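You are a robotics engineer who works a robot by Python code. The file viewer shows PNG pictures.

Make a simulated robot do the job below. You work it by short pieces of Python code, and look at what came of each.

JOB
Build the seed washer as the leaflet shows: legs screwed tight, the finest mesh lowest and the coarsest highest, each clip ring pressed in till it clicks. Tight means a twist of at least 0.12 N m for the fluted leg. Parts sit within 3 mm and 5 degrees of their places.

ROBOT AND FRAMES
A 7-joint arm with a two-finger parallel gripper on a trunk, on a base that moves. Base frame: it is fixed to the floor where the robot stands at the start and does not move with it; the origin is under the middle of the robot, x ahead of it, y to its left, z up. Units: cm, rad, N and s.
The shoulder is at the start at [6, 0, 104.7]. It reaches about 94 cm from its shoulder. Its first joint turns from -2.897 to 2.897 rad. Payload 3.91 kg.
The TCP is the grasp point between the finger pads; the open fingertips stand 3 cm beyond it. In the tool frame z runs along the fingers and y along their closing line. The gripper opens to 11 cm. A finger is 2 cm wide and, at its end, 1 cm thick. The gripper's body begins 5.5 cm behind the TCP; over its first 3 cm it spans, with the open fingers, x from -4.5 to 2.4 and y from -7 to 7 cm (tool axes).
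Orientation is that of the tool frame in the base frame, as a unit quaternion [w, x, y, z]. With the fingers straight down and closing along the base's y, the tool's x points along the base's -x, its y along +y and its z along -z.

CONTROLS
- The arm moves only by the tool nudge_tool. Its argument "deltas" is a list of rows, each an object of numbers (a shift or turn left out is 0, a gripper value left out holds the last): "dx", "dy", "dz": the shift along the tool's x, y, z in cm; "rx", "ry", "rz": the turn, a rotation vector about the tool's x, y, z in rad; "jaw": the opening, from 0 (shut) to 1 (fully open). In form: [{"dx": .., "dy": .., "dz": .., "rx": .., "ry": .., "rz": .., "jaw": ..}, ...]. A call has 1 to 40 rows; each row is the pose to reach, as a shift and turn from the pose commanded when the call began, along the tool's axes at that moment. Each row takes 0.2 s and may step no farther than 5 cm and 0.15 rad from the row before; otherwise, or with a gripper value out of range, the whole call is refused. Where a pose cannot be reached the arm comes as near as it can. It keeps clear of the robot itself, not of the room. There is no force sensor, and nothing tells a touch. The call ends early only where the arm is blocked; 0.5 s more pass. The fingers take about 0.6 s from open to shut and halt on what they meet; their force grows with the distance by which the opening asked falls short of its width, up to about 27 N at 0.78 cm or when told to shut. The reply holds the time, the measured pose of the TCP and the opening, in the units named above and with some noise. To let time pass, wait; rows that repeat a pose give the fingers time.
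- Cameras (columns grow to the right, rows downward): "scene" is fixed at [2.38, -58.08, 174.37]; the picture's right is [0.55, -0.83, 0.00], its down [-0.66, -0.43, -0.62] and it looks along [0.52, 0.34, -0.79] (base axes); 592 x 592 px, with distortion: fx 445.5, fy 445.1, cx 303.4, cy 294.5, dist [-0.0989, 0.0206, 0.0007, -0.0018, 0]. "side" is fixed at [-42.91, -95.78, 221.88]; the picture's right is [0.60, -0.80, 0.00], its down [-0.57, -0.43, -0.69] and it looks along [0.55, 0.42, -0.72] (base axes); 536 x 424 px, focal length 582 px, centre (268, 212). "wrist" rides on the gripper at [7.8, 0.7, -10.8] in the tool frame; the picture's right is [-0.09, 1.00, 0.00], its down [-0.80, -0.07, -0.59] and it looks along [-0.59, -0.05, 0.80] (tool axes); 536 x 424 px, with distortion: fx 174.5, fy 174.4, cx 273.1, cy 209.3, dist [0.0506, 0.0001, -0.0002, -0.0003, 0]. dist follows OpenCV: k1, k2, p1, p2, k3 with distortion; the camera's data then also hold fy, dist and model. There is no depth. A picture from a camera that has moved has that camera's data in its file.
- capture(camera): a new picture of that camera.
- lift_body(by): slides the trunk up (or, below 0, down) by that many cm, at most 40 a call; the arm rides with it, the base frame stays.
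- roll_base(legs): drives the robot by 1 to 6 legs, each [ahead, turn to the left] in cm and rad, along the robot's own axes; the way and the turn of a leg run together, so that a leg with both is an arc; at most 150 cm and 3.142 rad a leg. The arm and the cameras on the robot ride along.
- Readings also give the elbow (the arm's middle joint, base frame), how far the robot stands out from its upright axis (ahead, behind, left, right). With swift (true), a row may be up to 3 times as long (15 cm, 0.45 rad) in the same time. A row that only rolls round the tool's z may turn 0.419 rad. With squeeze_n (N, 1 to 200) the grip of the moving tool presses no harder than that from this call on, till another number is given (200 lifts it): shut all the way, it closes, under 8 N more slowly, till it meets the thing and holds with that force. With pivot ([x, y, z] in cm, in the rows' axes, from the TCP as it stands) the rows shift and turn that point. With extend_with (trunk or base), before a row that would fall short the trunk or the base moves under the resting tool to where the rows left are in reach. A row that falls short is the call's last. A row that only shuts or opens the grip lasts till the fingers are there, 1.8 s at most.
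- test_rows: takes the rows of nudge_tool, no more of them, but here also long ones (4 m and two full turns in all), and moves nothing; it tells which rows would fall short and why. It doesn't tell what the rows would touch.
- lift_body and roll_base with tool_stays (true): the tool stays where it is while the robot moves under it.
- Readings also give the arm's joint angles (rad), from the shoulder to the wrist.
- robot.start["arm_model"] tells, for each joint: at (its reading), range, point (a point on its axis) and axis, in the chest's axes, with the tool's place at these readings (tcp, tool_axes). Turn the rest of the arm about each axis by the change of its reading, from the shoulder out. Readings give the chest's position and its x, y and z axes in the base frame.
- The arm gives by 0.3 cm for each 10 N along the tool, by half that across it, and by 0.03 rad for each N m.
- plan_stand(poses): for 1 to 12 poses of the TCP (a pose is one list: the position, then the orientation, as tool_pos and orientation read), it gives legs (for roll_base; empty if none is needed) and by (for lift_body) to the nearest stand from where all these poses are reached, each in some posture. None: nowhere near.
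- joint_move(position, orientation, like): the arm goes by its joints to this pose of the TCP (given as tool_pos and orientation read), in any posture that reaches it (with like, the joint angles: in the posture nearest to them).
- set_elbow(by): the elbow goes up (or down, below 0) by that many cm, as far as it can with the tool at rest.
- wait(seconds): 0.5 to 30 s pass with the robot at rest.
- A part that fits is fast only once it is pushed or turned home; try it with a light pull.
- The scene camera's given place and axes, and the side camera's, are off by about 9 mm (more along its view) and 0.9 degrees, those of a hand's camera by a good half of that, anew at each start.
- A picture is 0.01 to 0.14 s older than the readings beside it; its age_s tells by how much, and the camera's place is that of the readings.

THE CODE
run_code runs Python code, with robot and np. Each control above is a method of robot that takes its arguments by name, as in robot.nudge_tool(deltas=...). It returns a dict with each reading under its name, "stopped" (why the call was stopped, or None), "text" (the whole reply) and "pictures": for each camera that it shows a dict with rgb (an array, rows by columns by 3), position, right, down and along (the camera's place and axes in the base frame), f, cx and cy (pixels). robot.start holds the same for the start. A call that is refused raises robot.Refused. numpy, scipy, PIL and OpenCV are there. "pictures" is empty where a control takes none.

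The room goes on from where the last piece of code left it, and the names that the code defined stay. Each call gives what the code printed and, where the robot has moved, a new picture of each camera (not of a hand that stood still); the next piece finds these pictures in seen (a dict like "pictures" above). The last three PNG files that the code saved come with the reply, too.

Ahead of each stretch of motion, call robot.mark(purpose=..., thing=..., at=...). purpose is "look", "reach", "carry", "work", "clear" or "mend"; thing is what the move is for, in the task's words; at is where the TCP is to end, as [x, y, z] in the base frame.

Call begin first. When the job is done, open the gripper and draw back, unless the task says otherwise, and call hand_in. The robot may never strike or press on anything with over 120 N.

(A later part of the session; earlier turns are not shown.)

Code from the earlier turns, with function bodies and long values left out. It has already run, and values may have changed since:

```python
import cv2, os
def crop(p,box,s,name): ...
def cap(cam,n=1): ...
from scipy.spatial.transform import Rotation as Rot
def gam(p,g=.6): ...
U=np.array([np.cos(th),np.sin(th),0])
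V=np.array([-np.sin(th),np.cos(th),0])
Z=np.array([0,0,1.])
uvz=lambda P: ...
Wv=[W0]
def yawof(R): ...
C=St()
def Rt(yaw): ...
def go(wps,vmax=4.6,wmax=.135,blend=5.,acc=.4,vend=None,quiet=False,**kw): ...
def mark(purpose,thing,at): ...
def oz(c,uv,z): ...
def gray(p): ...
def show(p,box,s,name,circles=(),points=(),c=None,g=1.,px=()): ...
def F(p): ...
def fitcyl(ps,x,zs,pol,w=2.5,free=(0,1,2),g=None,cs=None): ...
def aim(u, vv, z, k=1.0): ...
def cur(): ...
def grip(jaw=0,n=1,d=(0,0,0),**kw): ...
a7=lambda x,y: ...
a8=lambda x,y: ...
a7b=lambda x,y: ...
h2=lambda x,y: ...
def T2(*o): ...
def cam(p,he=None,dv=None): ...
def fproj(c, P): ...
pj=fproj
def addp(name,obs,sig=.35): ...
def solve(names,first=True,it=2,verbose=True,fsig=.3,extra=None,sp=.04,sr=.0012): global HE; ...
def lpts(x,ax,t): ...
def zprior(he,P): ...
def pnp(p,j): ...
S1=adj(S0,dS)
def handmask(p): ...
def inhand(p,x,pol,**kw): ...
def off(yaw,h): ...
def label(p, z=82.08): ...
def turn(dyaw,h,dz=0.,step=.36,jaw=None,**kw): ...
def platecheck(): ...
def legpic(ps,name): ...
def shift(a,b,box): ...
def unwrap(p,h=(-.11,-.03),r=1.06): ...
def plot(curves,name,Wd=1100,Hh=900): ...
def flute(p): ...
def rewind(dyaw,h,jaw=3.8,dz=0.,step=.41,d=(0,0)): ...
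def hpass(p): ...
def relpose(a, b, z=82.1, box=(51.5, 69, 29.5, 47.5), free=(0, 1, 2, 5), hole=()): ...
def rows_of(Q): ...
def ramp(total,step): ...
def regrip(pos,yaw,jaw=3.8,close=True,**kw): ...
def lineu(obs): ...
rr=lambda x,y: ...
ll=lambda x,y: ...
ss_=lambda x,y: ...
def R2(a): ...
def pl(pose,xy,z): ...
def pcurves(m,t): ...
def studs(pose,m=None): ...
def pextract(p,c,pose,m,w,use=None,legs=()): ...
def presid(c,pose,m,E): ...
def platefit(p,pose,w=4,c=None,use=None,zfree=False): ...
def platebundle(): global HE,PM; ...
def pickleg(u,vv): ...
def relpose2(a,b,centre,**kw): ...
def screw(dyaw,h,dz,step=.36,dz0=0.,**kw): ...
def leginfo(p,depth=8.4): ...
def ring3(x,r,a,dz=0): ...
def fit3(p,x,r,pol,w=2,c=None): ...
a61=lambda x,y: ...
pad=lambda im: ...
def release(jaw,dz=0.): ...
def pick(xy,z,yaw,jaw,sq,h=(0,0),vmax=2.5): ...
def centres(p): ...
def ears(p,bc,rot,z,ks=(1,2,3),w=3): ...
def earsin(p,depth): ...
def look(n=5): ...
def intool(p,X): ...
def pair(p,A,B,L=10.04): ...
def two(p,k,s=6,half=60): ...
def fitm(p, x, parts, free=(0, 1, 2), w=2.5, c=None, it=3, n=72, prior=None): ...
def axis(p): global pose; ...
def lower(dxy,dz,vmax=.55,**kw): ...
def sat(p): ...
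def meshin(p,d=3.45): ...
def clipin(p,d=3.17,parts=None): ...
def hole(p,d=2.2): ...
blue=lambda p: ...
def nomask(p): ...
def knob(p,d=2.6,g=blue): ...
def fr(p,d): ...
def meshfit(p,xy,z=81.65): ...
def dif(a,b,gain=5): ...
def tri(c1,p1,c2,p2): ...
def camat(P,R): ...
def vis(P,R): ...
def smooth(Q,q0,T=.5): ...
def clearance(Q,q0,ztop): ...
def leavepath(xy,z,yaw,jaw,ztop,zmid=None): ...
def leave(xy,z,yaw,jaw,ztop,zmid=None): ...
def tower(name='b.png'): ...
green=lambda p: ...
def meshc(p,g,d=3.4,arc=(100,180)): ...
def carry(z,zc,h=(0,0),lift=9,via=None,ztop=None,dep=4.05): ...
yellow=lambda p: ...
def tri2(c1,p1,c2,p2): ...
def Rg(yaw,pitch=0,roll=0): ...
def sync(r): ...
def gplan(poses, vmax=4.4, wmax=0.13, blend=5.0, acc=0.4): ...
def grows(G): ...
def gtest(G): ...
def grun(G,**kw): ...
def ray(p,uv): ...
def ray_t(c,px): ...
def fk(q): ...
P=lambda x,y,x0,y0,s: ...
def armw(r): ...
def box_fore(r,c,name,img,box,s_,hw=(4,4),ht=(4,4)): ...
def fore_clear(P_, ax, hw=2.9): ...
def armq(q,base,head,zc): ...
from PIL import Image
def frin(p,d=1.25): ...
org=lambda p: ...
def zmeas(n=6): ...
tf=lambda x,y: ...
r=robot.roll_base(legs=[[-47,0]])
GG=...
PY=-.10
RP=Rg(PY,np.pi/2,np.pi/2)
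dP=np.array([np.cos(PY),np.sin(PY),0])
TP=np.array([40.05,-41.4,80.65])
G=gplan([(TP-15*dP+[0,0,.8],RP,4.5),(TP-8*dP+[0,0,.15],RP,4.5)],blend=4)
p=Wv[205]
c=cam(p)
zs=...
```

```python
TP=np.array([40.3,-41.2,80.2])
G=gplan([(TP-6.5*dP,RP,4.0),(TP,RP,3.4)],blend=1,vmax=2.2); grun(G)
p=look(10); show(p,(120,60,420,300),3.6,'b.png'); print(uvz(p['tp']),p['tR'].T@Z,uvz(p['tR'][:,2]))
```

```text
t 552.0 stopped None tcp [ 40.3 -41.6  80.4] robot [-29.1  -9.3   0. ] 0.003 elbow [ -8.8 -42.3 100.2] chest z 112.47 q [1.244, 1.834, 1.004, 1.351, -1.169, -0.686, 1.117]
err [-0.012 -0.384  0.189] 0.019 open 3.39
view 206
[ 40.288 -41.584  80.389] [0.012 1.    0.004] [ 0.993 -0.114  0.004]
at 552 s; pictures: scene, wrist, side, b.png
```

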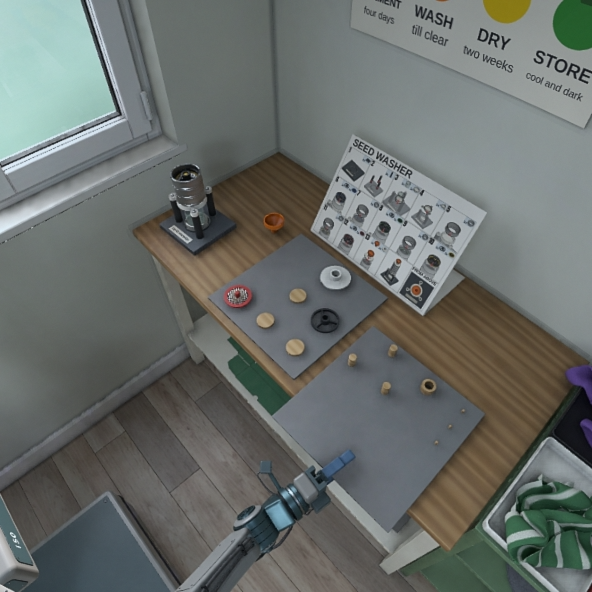

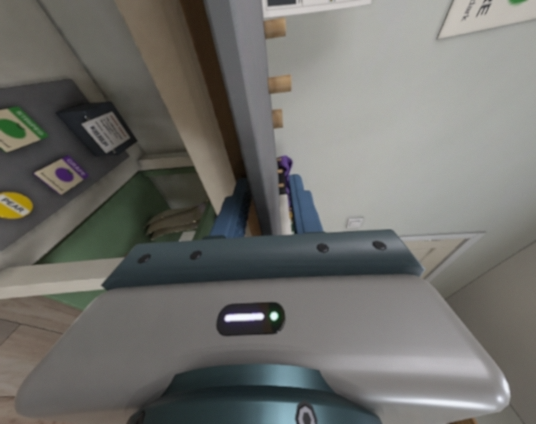

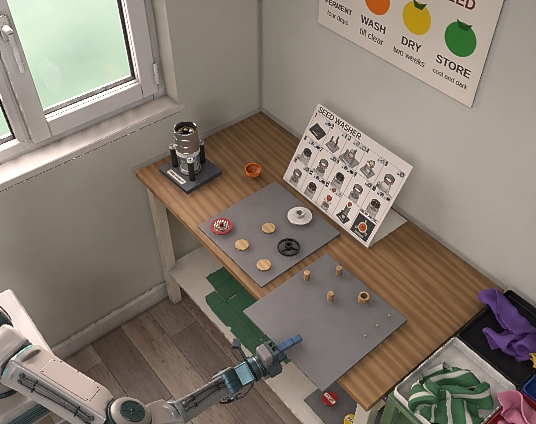

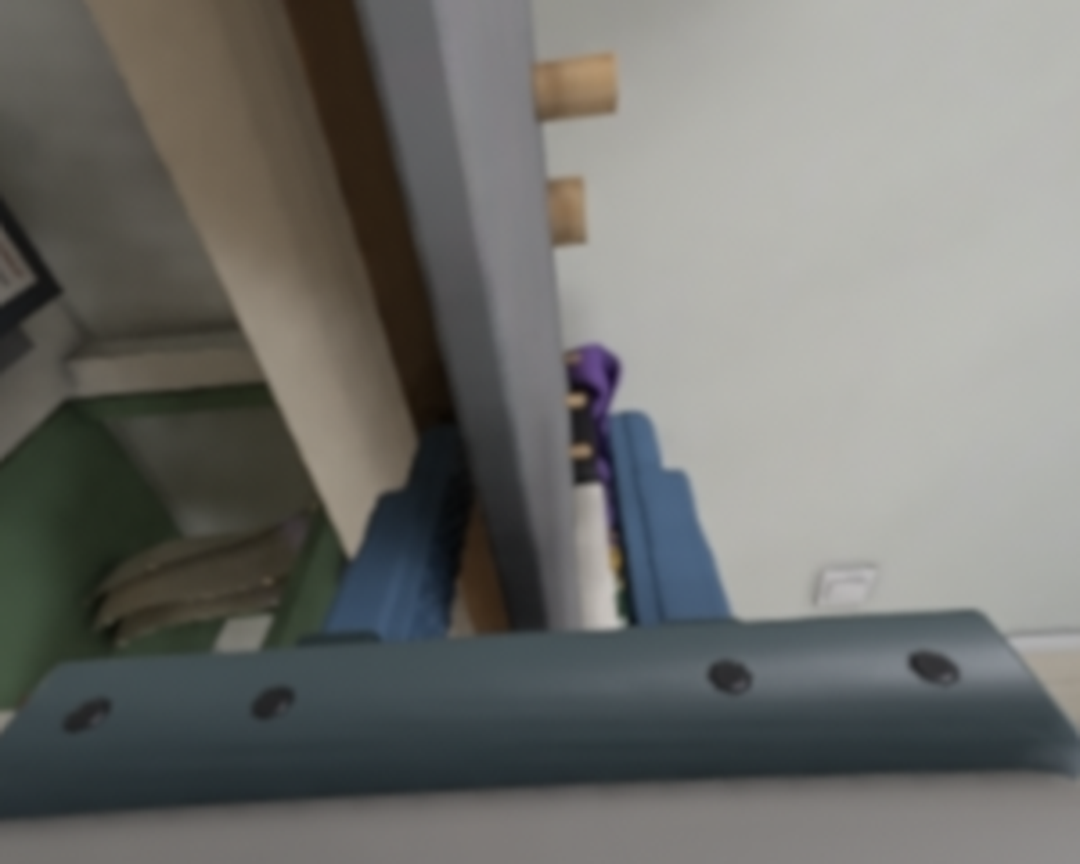

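```python
grun([(TP,RP,0)],squeeze_n=200)
p1=look(8); print(uvz(p1['tp']),p1['tR'].T@Z,uvz(p1['tR'][:,2])); sA=cap('scene',8)
G=gplan([(TP+[0,0,3.2],RP,0)],vmax=1.0); grun(G)
p=look(10); print(uvz(p['tp']),p['tR'].T@Z,uvz(p['tR'][:,2]))
a=np.array(crop(gam(p1,.9),(200,0,340,250),4,'t.png')); b=np.array(crop(gam(p,.9),(200,0,340,250),4,'t.png')); Image.fromarray(np.hstack([a,b])).save('b.png')
s2=cap('scene',8); crop(gam(s2,.8),(250,290,500,540),4,'a.png')
```

```text
t 553.1 stopped None tcp [ 40.4 -41.5  80.3] robot [-29.1  -9.3   0. ] 0.003 elbow [ -8.6 -42.5 100.8] chest z 112.46 q [1.244, 1.831, 1.002, 1.353, -1.162, -0.686, 1.105]
err [ 0.054 -0.341  0.099] 0.013 open 0.78
view 207
[ 40.354 -41.541  80.299] [-0.001  1.    -0.001] [ 0.994 -0.112 -0.001]
t 555.2 stopped None tcp [ 40.2 -41.6  83.5] robot [-29.1  -9.3   0. ] 0.003 elbow [ -9.2 -43.6 102.6] chest z 112.47 q [1.271, 1.773, 1.018, 1.431, -1.089, -0.675, 1.052]
err [-0.078 -0.426  0.05 ] 0.012 open 0.78
view 208
[ 40.222 -41.626  83.45 ] [0.003 1.    0.001] [ 0.994 -0.112  0.001]
at 555 s; pictures: scene, wrist, side, t.png, b.png, a.png
```

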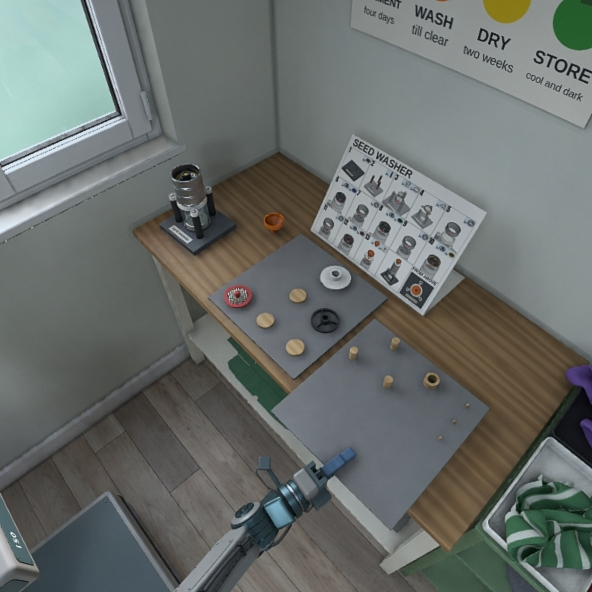

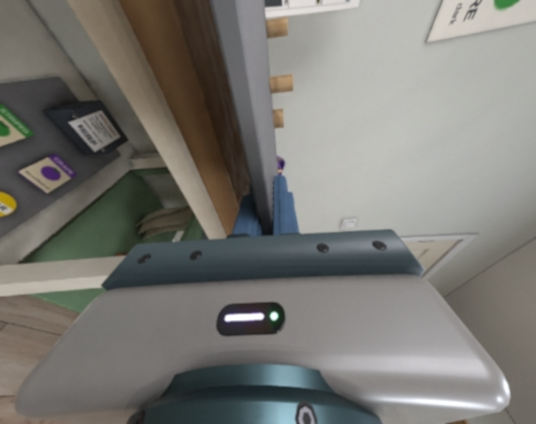

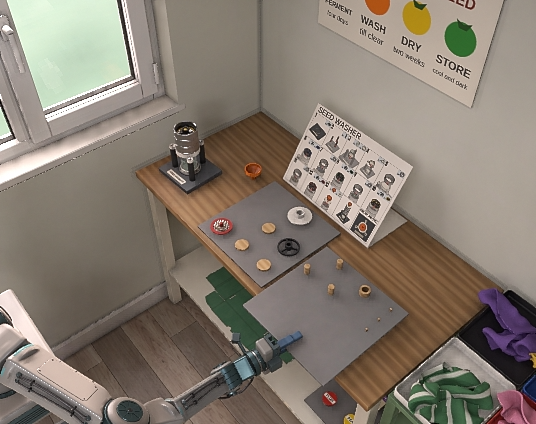

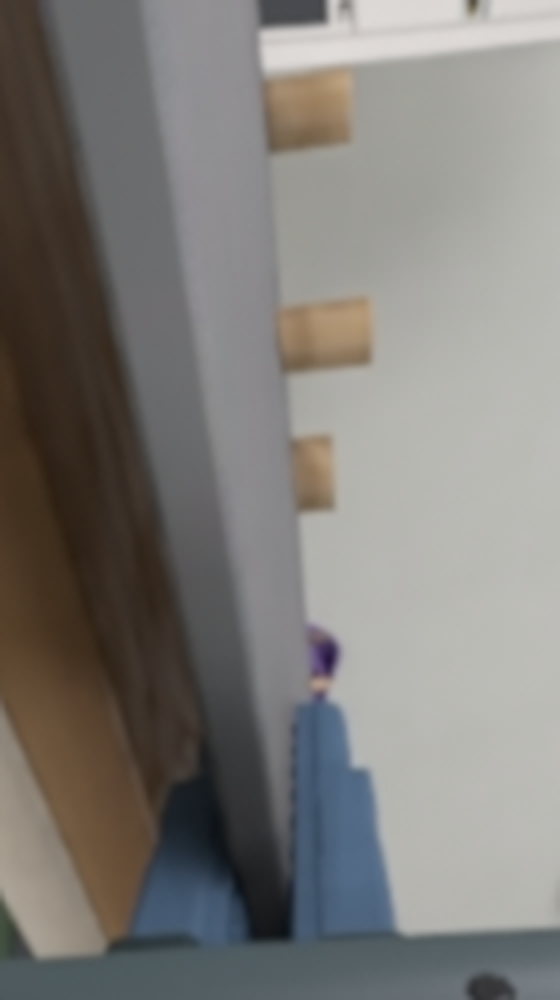

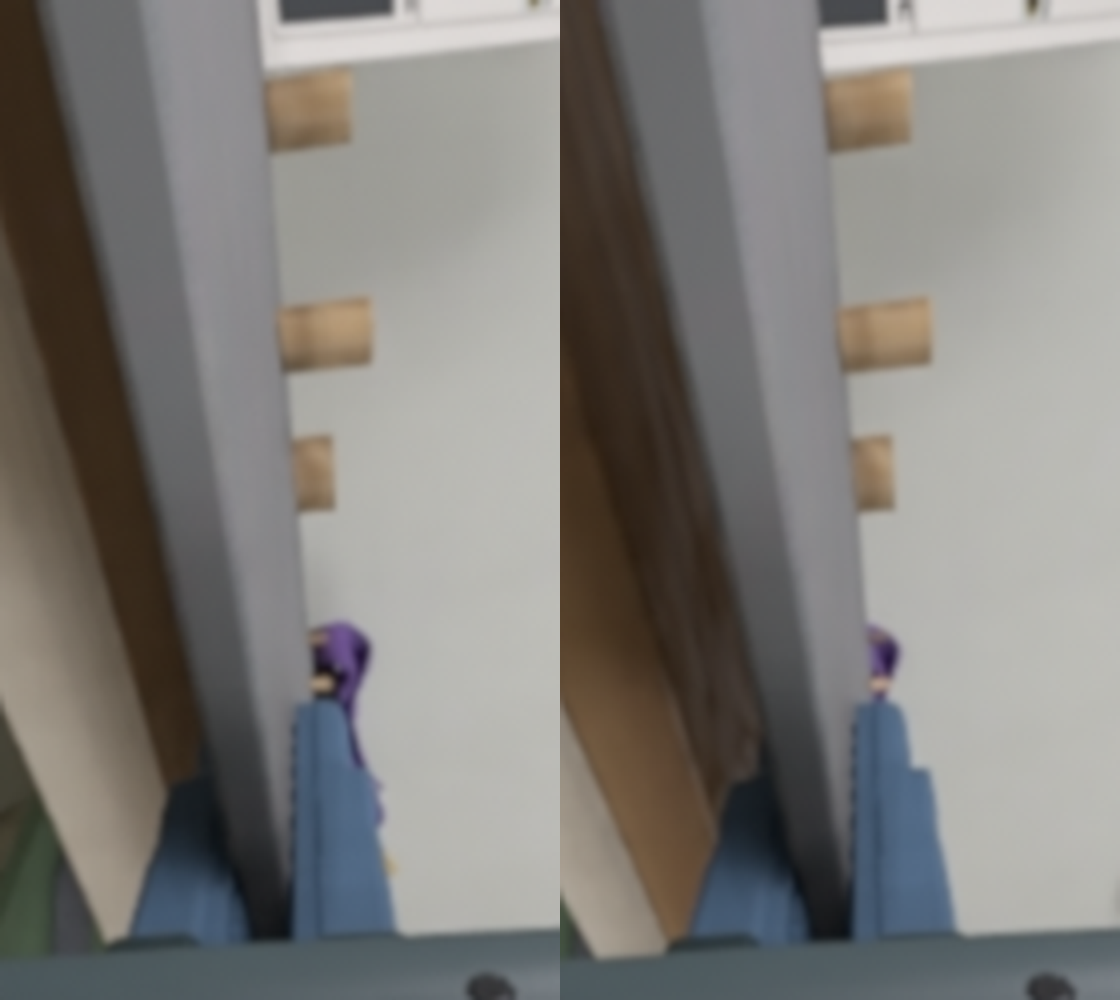

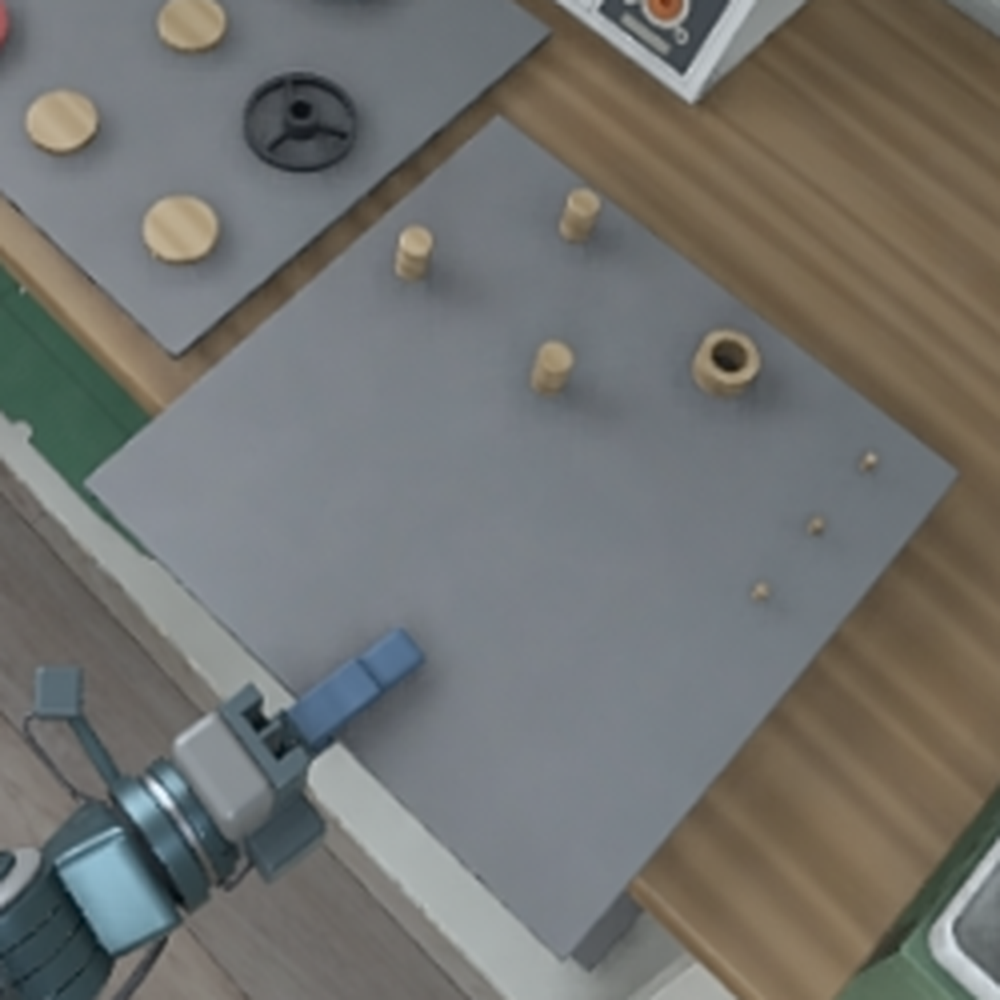

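```python
TBm=np.array([U,V,Z])   # base -> table
p1=Wv[207]; tR=TBm@p1['tR']; tp=uvz(p1['tp'])
Rm0=Rot.from_rotvec([0,0,.026]).as_matrix(); Om=np.array([37.95,-57.1,tp[2]+.4])
MT_R=tR.T@Rm0; MT_o=tR.T@(Om-tp)          # mat frame in the tool frame
MP=dict(nr=(0,0,0),nl=(0,33,0),fr=(34,0,0),fl=(34,33,0),s1=(30.55,4.05,1),s2=(25.55,4.05,1),s3=(20.5,4.05,1),sock=(29.6,13.1,1.8),p1=(22.2,29.6,2.95),p2=(31,24.6,2.95),p3=(22.2,19.6,2.95))
def matpts(x,R): Rr=TBm@R; return {k:np.asarray(x)+Rr@(MT_o+MT_R@np.array(v_,float)) for k,v_ in MP.items()}
def matpose(stud,psi,sa,sb):
    Rm=Rot.from_euler('ZYX',[psi,sa,np.pi-sb]).as_matrix(); Rr=Rm@MT_R.T
    return np.asarray(stud,float)-Rr@(MT_o+MT_R@np.array([30.55,4.05,0])),TBm.T@Rr
p=Wv[208]; P_=matpts(uvz(p['tp']),p['tR'])
show(p,(200,0,340,250),4,'b.png',points=list(P_.values()))
x,R=matpose((93,39.7,3.6),0,.11,0); print(x,{k:v_.round(1) for k,v_ in matpts(x,R).items()}, uvz(R[:,0]),uvz(R[:,2]))
RF=matpose((0,0,0),0,.11,0)[1]
G=gplan([((37,-41.2,87),RP,0),((15,-32,99),Rg(-.1,1.25,np.pi/2),0),((14,-19,101),Rg(0,.45,np.pi/2*.9),0),((14,-7,101),Rg(0,.3,0),0),((12,6,101),Rg(.05,.45,-np.pi/2*.9),0),((6,22,97),RF,0)],blend=6,vmax=3.6,wmax=.125)
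print(len(G))
for x,R,j in G[::3]+G[-1:]:
    A=np.array(list(matpts(x,R).values())); over=A[A[:,0]>42]
    print(x.round(0),'u %.0f..%.0f v %.0f..%.0f z %.0f..%.0f'%(A[:,0].min(),A[:,0].max(),A[:,1].min(),A[:,1].max(),A[:,2].min(),A[:,2].max()),'over table zmin',over[:,2].min().round(1) if len(over) else None)
gtest(G)
```

```text
[65.469 28.259  7.043] {'nr': array([62.6, 43.8,  7. ]), 'nl': array([62.6, 10.8,  7. ]), 'fr': array([96.4, 43.8,  3.2]), 'fl': array([96.4, 10.8,  3.2]), 's1': array([92.9, 39.7,  2.6]), 's2': array([87.9, 39.7,  3.2]), 's3': array([82.9, 39.7,  3.7]), 'sock': array([91.9, 30.7,  1.9]), 'p1': array([84.4, 14.2,  1.6]), 'p2': array([93.1, 19.2,  0.6]), 'p3': array([84.4, 24.2,  1.6])} [ 0.137 -0.99  -0.014] [ 0.985  0.138 -0.107]
48
[ 39. -41.  84.] u 36..71 v -57..-22 z 85..88 over table zmin 84.9
[ 31. -39.  90.] u 28..63 v -54..-20 z 88..92 over table zmin 87.8
[ 23. -35.  95.] u 19..54 v -51..-16 z 88..96 over table zmin 88.4
[ 16. -30.  99.] u 12..45 v -46..-11 z 86..101 over table zmin 85.9
[ 14. -24. 100.] u 10..39 v -40..-3 z 78..103 over table zmin None
[ 14. -19. 101.] u 9..31 v -34..3 z 72..104 over table zmin None
[ 14. -16. 101.] u 4..33 v -29..4 z 71..105 over table zmin None
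[ 14. -12. 101.] u -0..34 v -22..2 z 69..106 over table zmin None
[ 14.  -9. 101.] u -3..35 v -13..-1 z 67..106 over table zmin None
[ 14.  -6. 101.] u -4..34 v -8..-3 z 67..106 over table zmin None
[ 13.  -3. 101.] u -3..34 v -13..5 z 68..106 over table zmin None
[ 13.   1. 101.] u 0..32 v -16..13 z 69..105 over table zmin None
[ 12.   4. 101.] u 4..29 v -16..19 z 72..104 over table zmin None
[ 11.   8. 100.] u 7..30 v -12..24 z 73..103 over table zmin None
[ 9. 14. 99.] u 5..35 v -6..30 z 80..101 over table zmin None
[ 7. 20. 98.] u 4..37 v 1..35 z 87..98 over table zmin None
[ 6. 22. 97.] u 3..37 v 4..37 z 91..97 over table zmin None
48 would fall short: row 11, 12, 13, 14, 15 (row 11: joint 4 at its end (1 is at the shoulder); short by 1.2 cm and 0.052 rad; another posture of the arm reaches the last pose; with extend_with the robot looks for a place from which the rows are in reach)
at 555 s; pictures: scene, wrist, side, b.png
```

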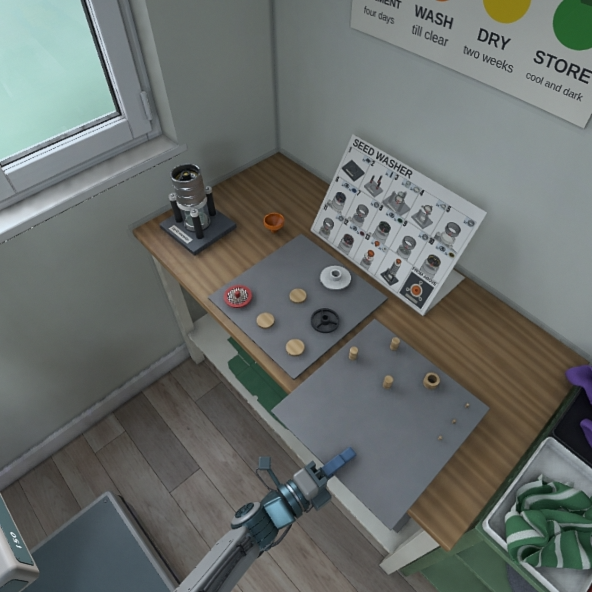

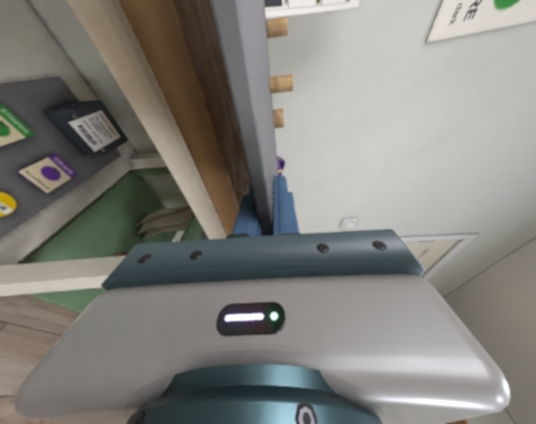

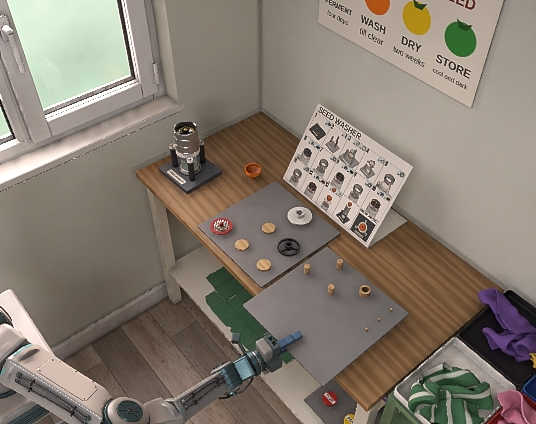

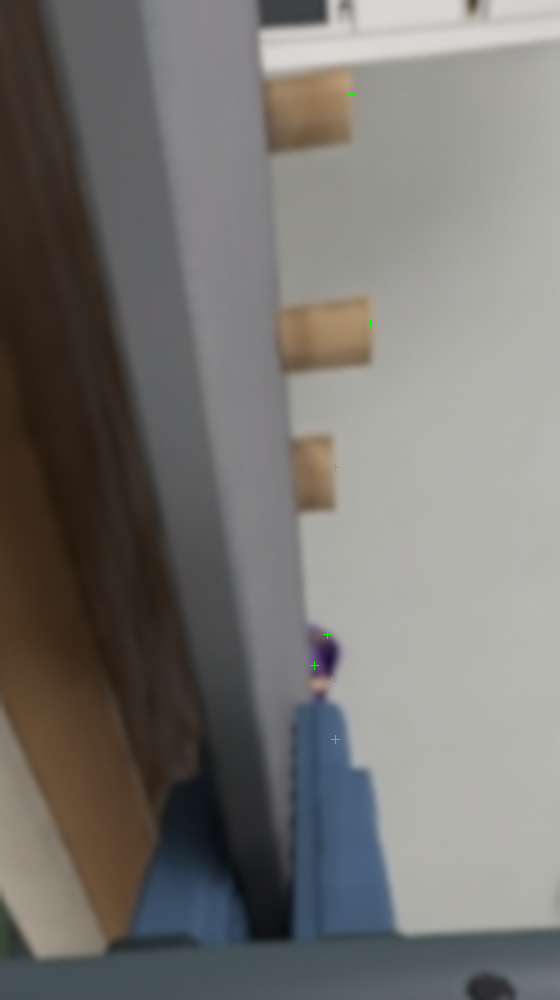

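```python
def report(G,step=3):
    worst=99
    for i,(x,R,j) in enumerate(G):
        A=np.array(list(matpts(x,R).values())); d=np.array([np.hypot(max(44.2-a[0],0),max(a[2]-.8-80.8,0)) for a in A]).min(); worst=min(worst,d)
        if i%step==0 or i==len(G)-1: print(i,x.round(0),'u %.0f..%.0f v %.0f..%.0f z %.0f..%.0f'%(A[:,0].min(),A[:,0].max(),A[:,1].min(),A[:,1].max(),A[:,2].min(),A[:,2].max()),'table %.1f'%d)
    return worst
WPF=[((37,-41.5,86.5),RP,0),((13,-41,91),Rg(-.1,1.4,np.pi/2),0),((15,-24,94),Rg(0,.45,np.pi/2*.9),0),((15,-8,94),Rg(0,.3,0),0),((13,8,94),Rg(.05,.45,-np.pi/2*.9),0),((6,24,92),RF,0)]
G=gplan(WPF,blend=6,vmax=3.6,wmax=.125); print(report(G))
gtest(G); print(robot.test_rows(deltas=grows(G[1::2]))['text'])
```

```text
0 [ 39. -41.  84.] u 36..71 v -57..-23 z 85..88 table 3.2
3 [ 30. -41.  88.] u 27..62 v -57..-23 z 87..90 table 5.0
6 [ 20. -41.  90.] u 16..51 v -57..-22 z 86..91 table 4.5
9 [ 14. -37.  92.] u 10..44 v -53..-18 z 81..93 table 0.1
12 [ 14. -31.  93.] u 10..40 v -47..-10 z 72..95 table 4.5
15 [ 15. -25.  94.] u 10..32 v -40..-3 z 66..97 table 11.9
18 [ 15. -20.  94.] u 6..33 v -34..-0 z 64..97 table 10.7
21 [ 15. -16.  94.] u 1..35 v -26..-1 z 62..99 table 9.0
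24 [ 15. -12.  94.] u -2..36 v -17..-3 z 61..99 table 8.4
27 [15. -8. 94.] u -3..35 v -8..-5 z 60..99 table 9.1
30 [14. -4. 94.] u -2..35 v -12..2 z 61..99 table 9.2
33 [14.  0. 94.] u 0..34 v -15..11 z 62..99 table 10.7
36 [13.  4. 94.] u 4..31 v -15..19 z 64..97 table 13.2
39 [12.  8. 94.] u 8..28 v -12..24 z 65..97 table 16.2
42 [10. 14. 93.] u 6..34 v -6..30 z 72..95 table 9.7
45 [ 8. 20. 93.] u 4..37 v 1..35 z 79..93 table 6.9
48 [ 6. 24. 92.] u 3..37 v 6..39 z 86..92 table 9.8
0.08592214383507724
49 every row is in reach
would fall short: row 23 (row 23: the arm would meet the robot's body; short by 2.5 cm and 0.192 rad; another posture of the arm reaches the last pose; with extend_with the robot looks for a place from which the rows are in reach)
at 555 s; pictures: scene, wrist, side
```

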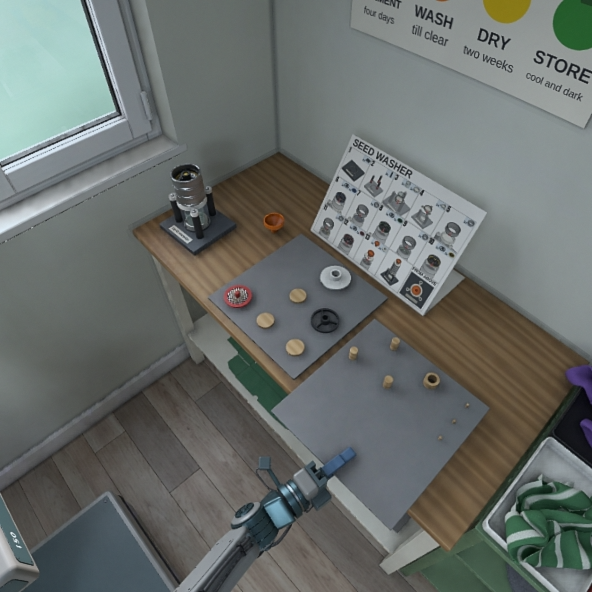

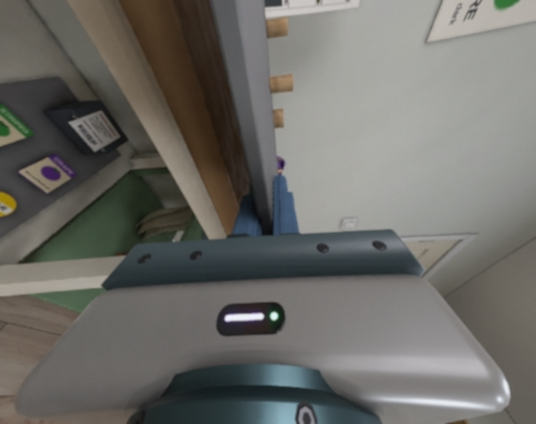

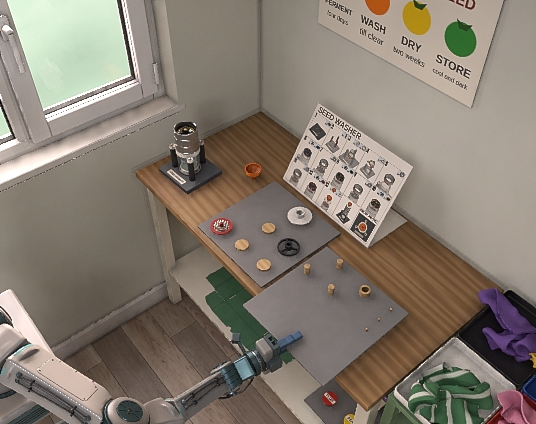

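```python
mark('mend','mat, as a hook for the fallen frame',(4,24,92))
r=robot.roll_base(legs=[[-15,0]]); sync(r); C.R=RP
WPF=[((21,-41.5,86),RP,0),((6,-40,89),Rg(-.1,1.45,np.pi/2),0),((7,-24,94),Rg(0,.5,np.pi/2*.9),0),((7,-8,94),Rg(0,.35,0),0),((6,8,94),Rg(.05,.5,-np.pi/2*.9),0),((4,24,92),RF,0)]
G=gplan(WPF,blend=6,vmax=3.6,wmax=.125); print(report(G))
gtest(G); print(robot.test_rows(deltas=grows(G[::-1][::2][::-1]))['text'])
```

```text
t 556.9 stopped None tcp [ 25.4 -41.4  83.6] robot [-44.3  -9.7   0. ] 0.006 elbow [-24.1 -43.3 102.7] chest z 112.37 q [1.271, 1.772, 1.018, 1.435, -1.086, -0.675, 1.049]
0 [ 24. -41.  84.] u 21..56 v -57..-23 z 85..88 table 3.1
3 [ 15. -41.  87.] u 11..46 v -56..-22 z 86..90 table 4.4
6 [  7. -38.  90.] u 3..38 v -53..-18 z 83..91 table 6.2
9 [  6. -32.  91.] u 2..34 v -48..-12 z 74..93 table 9.7
12 [  7. -26.  93.] u 2..28 v -42..-5 z 68..96 table 16.4
15 [  7. -21.  94.] u -1..26 v -36..-1 z 65..97 table 17.8
18 [  7. -17.  94.] u -6..28 v -28..-0 z 62..99 table 15.9
21 [  7. -13.  94.] u -9..29 v -19..-2 z 60..100 table 15.1
24 [ 7. -9. 94.] u -11..29 v -9..-4 z 60..100 table 15.4
27 [ 7. -5. 94.] u -10..29 v -11..1 z 60..100 table 15.5
30 [ 7. -1. 94.] u -8..28 v -14..10 z 61..99 table 16.5
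33 [ 6.  4. 94.] u -4..26 v -15..17 z 64..98 table 18.6
36 [ 6.  8. 94.] u 1..23 v -13..23 z 66..97 table 21.6
39 [ 5. 14. 93.] u 1..29 v -7..29 z 72..95 table 14.8
42 [ 5. 20. 93.] u 1..34 v 1..35 z 79..93 table 10.1
45 [ 4. 24. 92.] u 1..35 v 6..39 z 86..92 table 11.3
3.1489903926221245
46 every row is in reach
every row is in reach
at 557 s; pictures: scene, wrist, side
```

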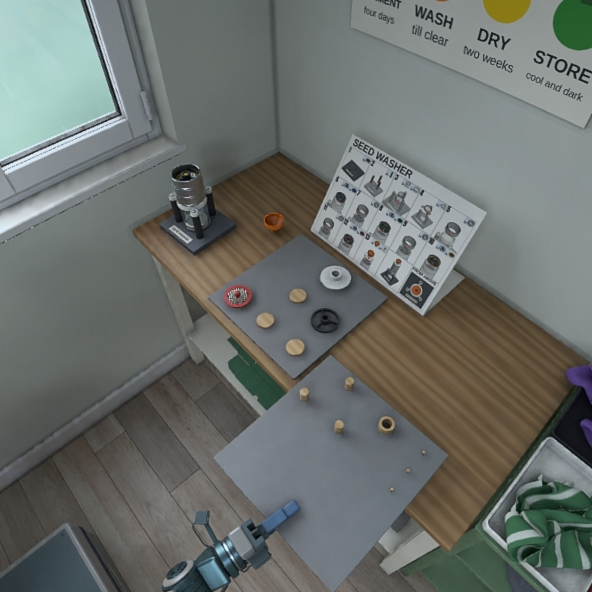

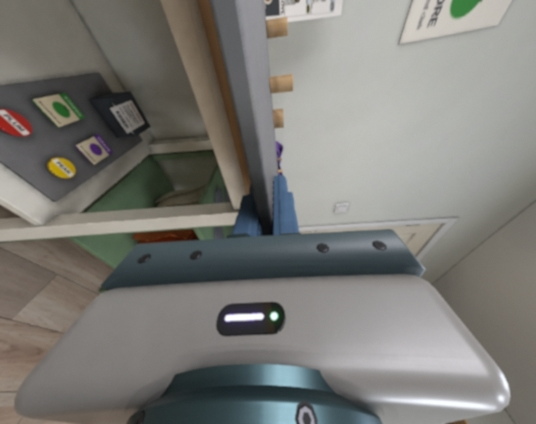

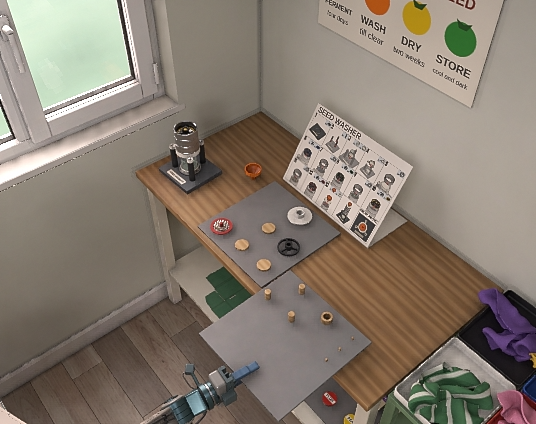

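```python
G=gplan(WPF,blend=6,vmax=4.1,wmax=.147); print(len(G)); assert len(G)<=40
gtest(G); grun(G)
p=look(8); P_=matpts(uvz(p['tp']),p['tR']); show(p,(200,0,340,250),4,'b.png',points=list(P_.values()))
```

```text
40
40 every row is in reach
t 565.5 stopped None tcp [ 4.5 24.3 92.3] robot [-44.3  -9.7   0. ] 0.006 elbow [-48.8  27.3 105.6] chest z 112.27 q [-1.934, 1.703, -1.14, 2.126, 0.724, -0.422, -0.44]
err [0.466 0.318 0.315] 0.014 open 0.78
view 209
at 565 s; pictures: scene, wrist, side, b.png
```

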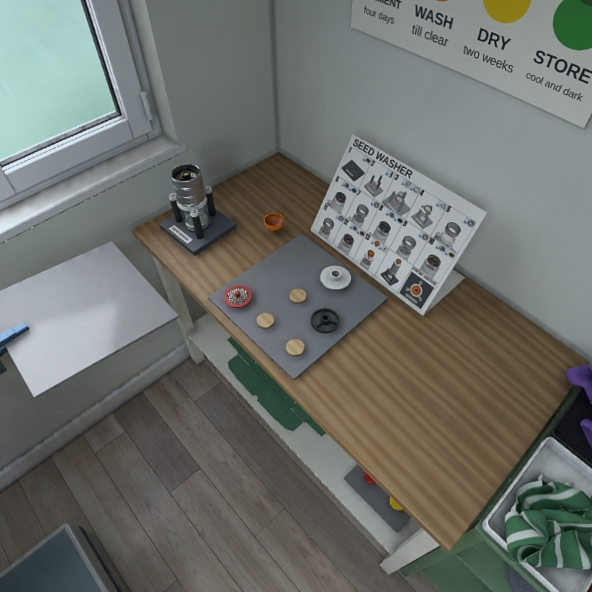

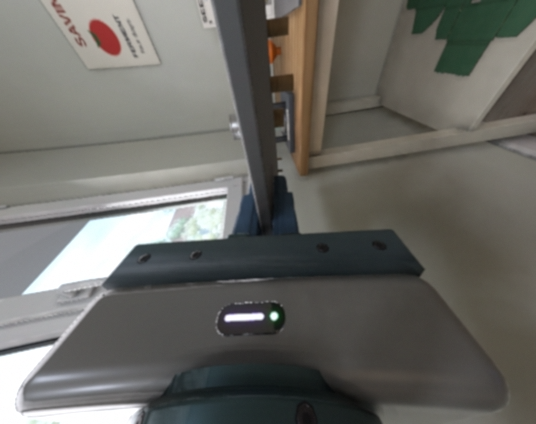

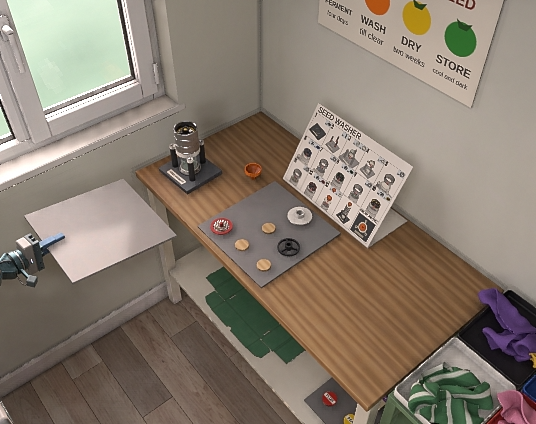

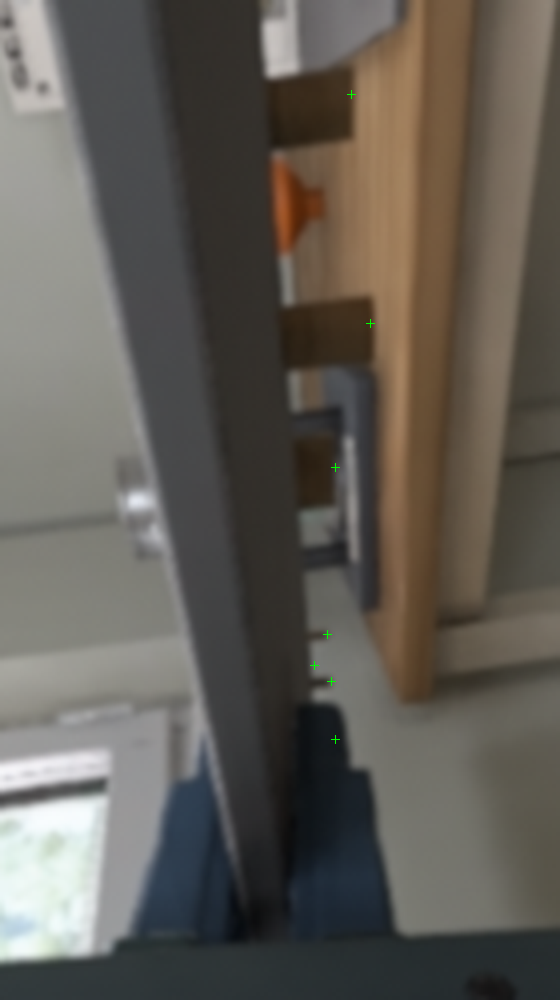

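```python
mark('mend','fallen sieve frame',(65.5,28.3,7.1))
r=robot.lift_body(by=-40); sync(r)
r=robot.lift_body(by=55.5-r['chest position'][2]); sync(r); C.R=RF
print(r['trunk travel left (down, up)'])
x1,_=matpose((38,37.3,14),0,.11,0); x2,_=matpose((44,37.3,6.5),0,.11,0); print(x1,x2)
G=gplan([(x1,RF,0),(x2,RF,0)],blend=5,vmax=3.6); gtest(G)
GG=[(x1,RF,0),(x2,RF,0),(matpose((54,38,6),0,.11,0)[0],RF,0),(matpose((54,39.7,3.6),0,.11,0)[0],RF,0),(matpose((56,39.7,3.4),0,.11,0)[0],RF,0)]
print(robot.test_rows(deltas=grows(GG))['text'])
```

```text
t 571.8 stopped None tcp [ 4.4 24.3 52.2] robot [-44.3  -9.7   0. ] 0.006 elbow [-48.3  27.1  66.4] chest z 72.71 q [-1.925, 1.695, -1.121, 2.119, 0.78, -0.443, -0.49]
t 574.9 stopped None tcp [ 4.4 24.4 35.3] robot [-44.3  -9.7   0. ] 0.006 elbow [-48.6  27.1  49.3] chest z 55.57 q [-1.925, 1.691, -1.121, 2.121, 0.778, -0.445, -0.494]
[0.0, 61.0]
[10.469 25.859 17.443] [16.469 25.859  9.943]
10 every row is in reach
would fall short: row 5 (row 5: joint 2 at its end (1 is at the shoulder); short by 2.0 cm and 0.0 rad; no clear posture reaches the last pose from here; it does with the base 20.0 cm ahead and 0.0 to the left; with extend_with the robot looks for a place from which the rows are in reach)
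at 575 s; pictures: scene, wrist, side
```

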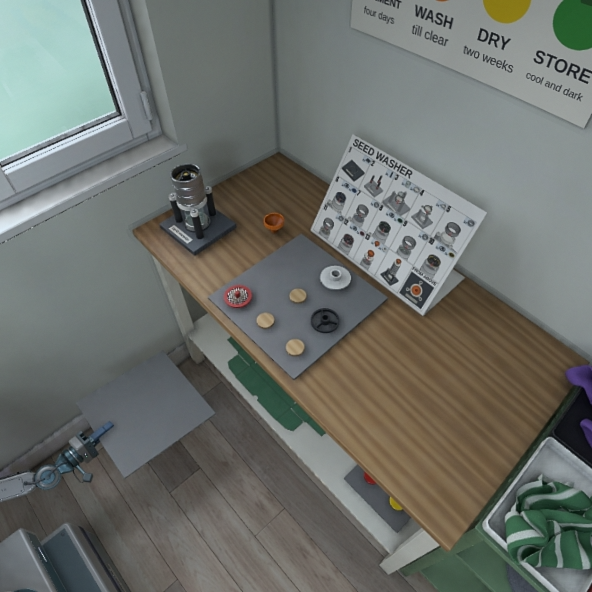

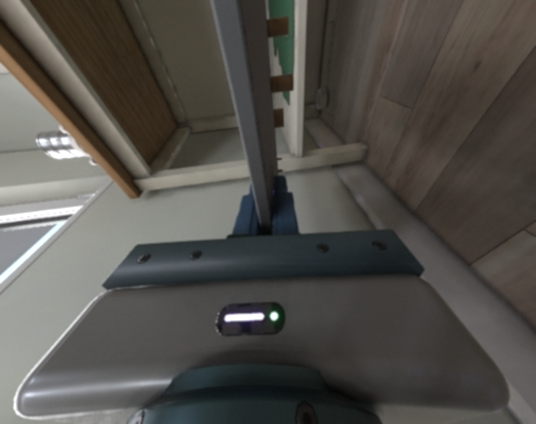

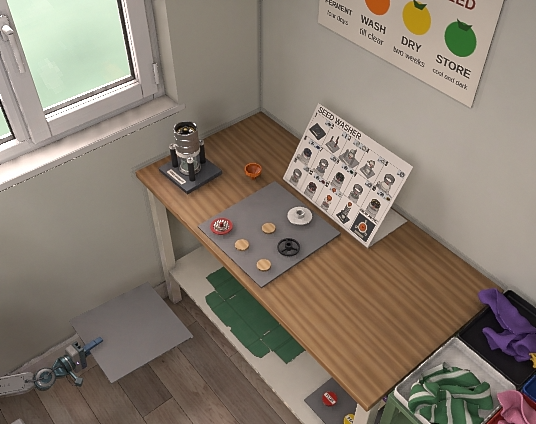

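```python
G=gplan([(x1,RF,0),(x2-[1.5,.2,0],RF,0)],blend=5,vmax=3.6); grun(G)
p=look(12); P_=matpts(uvz(p['tp']),p['tR']); print({k:v_.round(1) for k,v_ in P_.items()})
show(p,(220,40,380,220),6,'b.png',points=[P_['s1'],P_['fr'],(46.5,44.2,0),(46.5,44.2,10),(51,44.2,0),(51,44.2,10)],circles=[(93.2,39.7,3.15,4.12),(93.2,39.7,0,4.12)],g=.6)
```

```text
t 577.7 stopped None tcp [15.1 25.6 10.1] robot [-44.3  -9.7   0. ] 0.006 elbow [-27.   23.5  39.9] chest z 55.21 q [-1.293, 1.908, -0.709, 1.274, 1.276, -0.841, -1.267]
err [ 0.117 -0.015  0.148] 0.009 open 0.78
view 210
{'nr': array([12.4, 41.2, 10. ]), 'nl': array([12.1,  8.2, 10. ]), 'fr': array([46.2, 40.9,  6.4]), 'fl': array([45.9,  7.9,  6.3]), 's1': array([42.6, 36.9,  5.8]), 's2': array([37.6, 36.9,  6.3]), 's3': array([32.6, 36.9,  6.8]), 'sock': array([41.5, 27.8,  5. ]), 'p1': array([33.9, 11.4,  4.7]), 'p2': array([42.7, 16.3,  3.7]), 'p3': array([34. , 21.4,  4.7])}
at 578 s; pictures: scene, wrist, side, b.png
```

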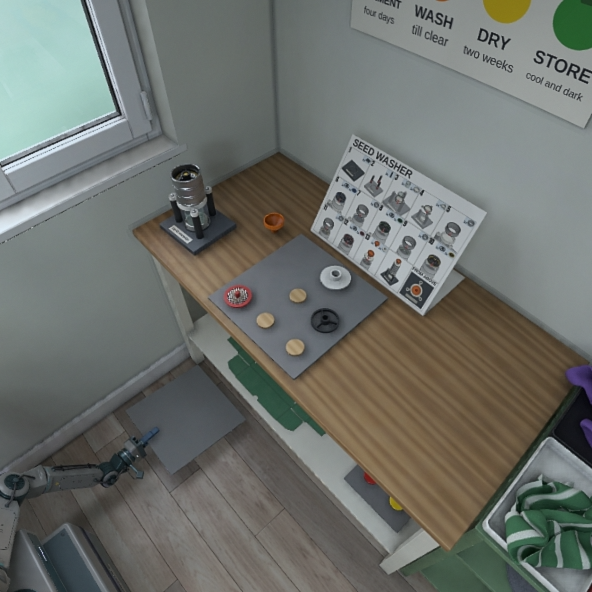

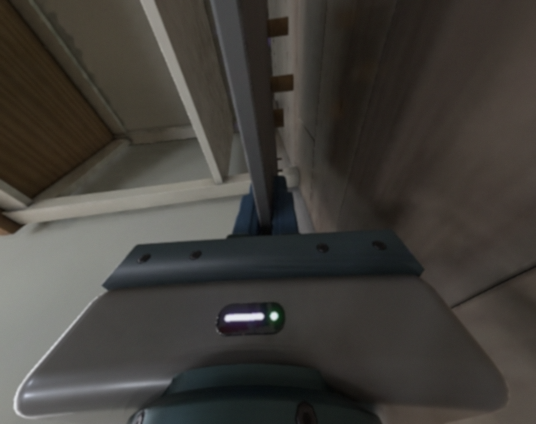

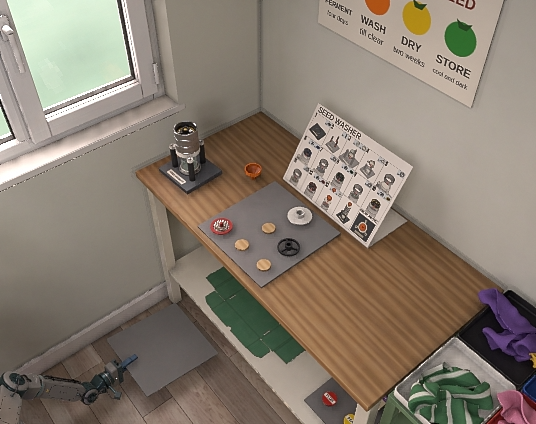

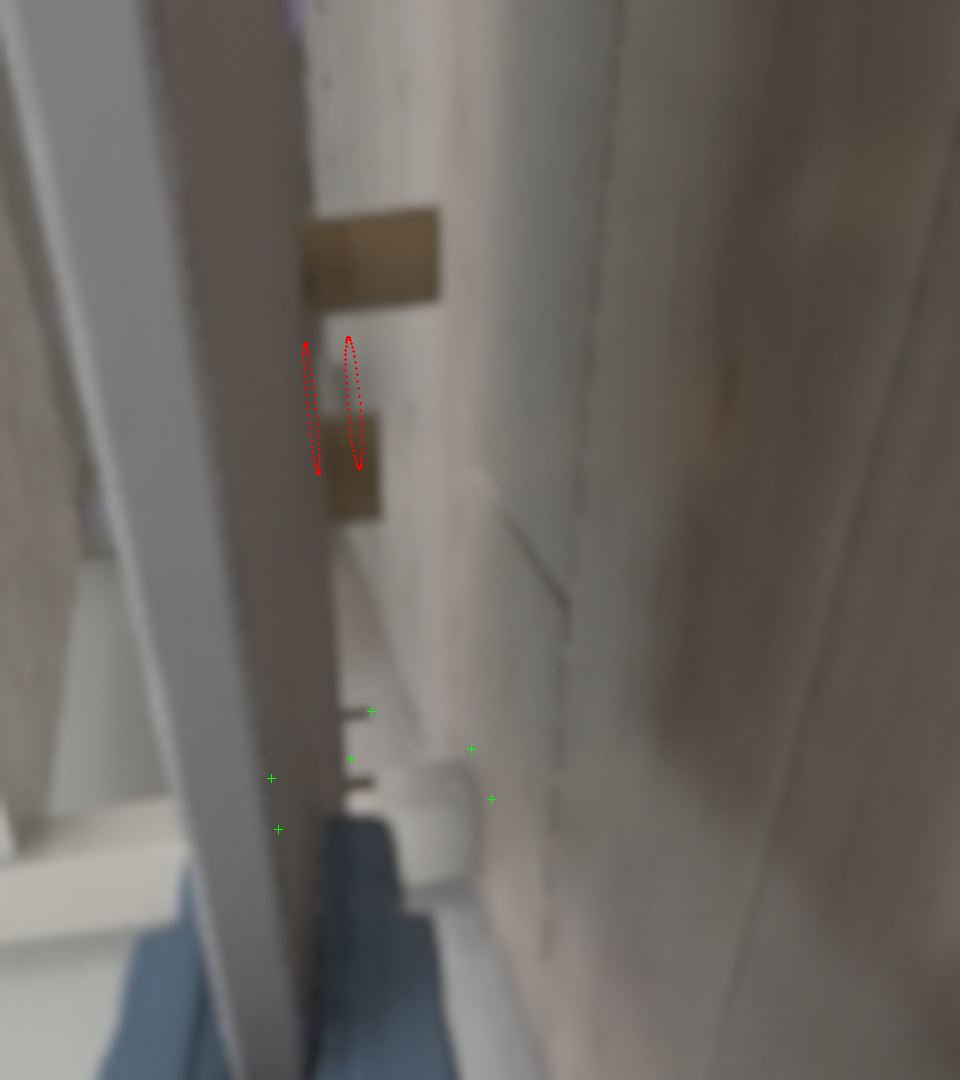

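```python
r=robot.roll_base(legs=[[45,0]]); sync(r)
p=look(12); P_=matpts(uvz(p['tp']),p['tR']); print({k:v_.round(1) for k,v_ in P_.items()})
show(p,(240,90,350,200),9,'b.png',points=[P_['s1'],P_['fr']],circles=[(93.2,39.7,3.15,4.12),(93.2,39.7,0,4.12)],g=.6)
crop(gam(p,.6),(240,90,350,200),9,'a.png')
```

```text
t 580.4 stopped None tcp [59.7 26.  10. ] robot [ 0.4 -9.2  0. ] 0.007 elbow [17.8 23.9 40. ] chest z 55.28 q [-1.293, 1.908, -0.709, 1.274, 1.276, -0.841, -1.265]
view 211
{'nr': array([57. , 41.5, 10. ]), 'nl': array([56.8,  8.5,  9.9]), 'fr': array([90.8, 41.3,  6.3]), 'fl': array([90.6,  8.3,  6.3]), 's1': array([87.2, 37.2,  5.7]), 's2': array([82.3, 37.3,  6.2]), 's3': array([77.3, 37.3,  6.8]), 'sock': array([86.2, 28.2,  5. ]), 'p1': array([78.6, 11.7,  4.6]), 'p2': array([87.4, 16.7,  3.7]), 'p3': array([78.6, 21.7,  4.6])}
at 580 s; pictures: scene, wrist, side, b.png, a.png
```

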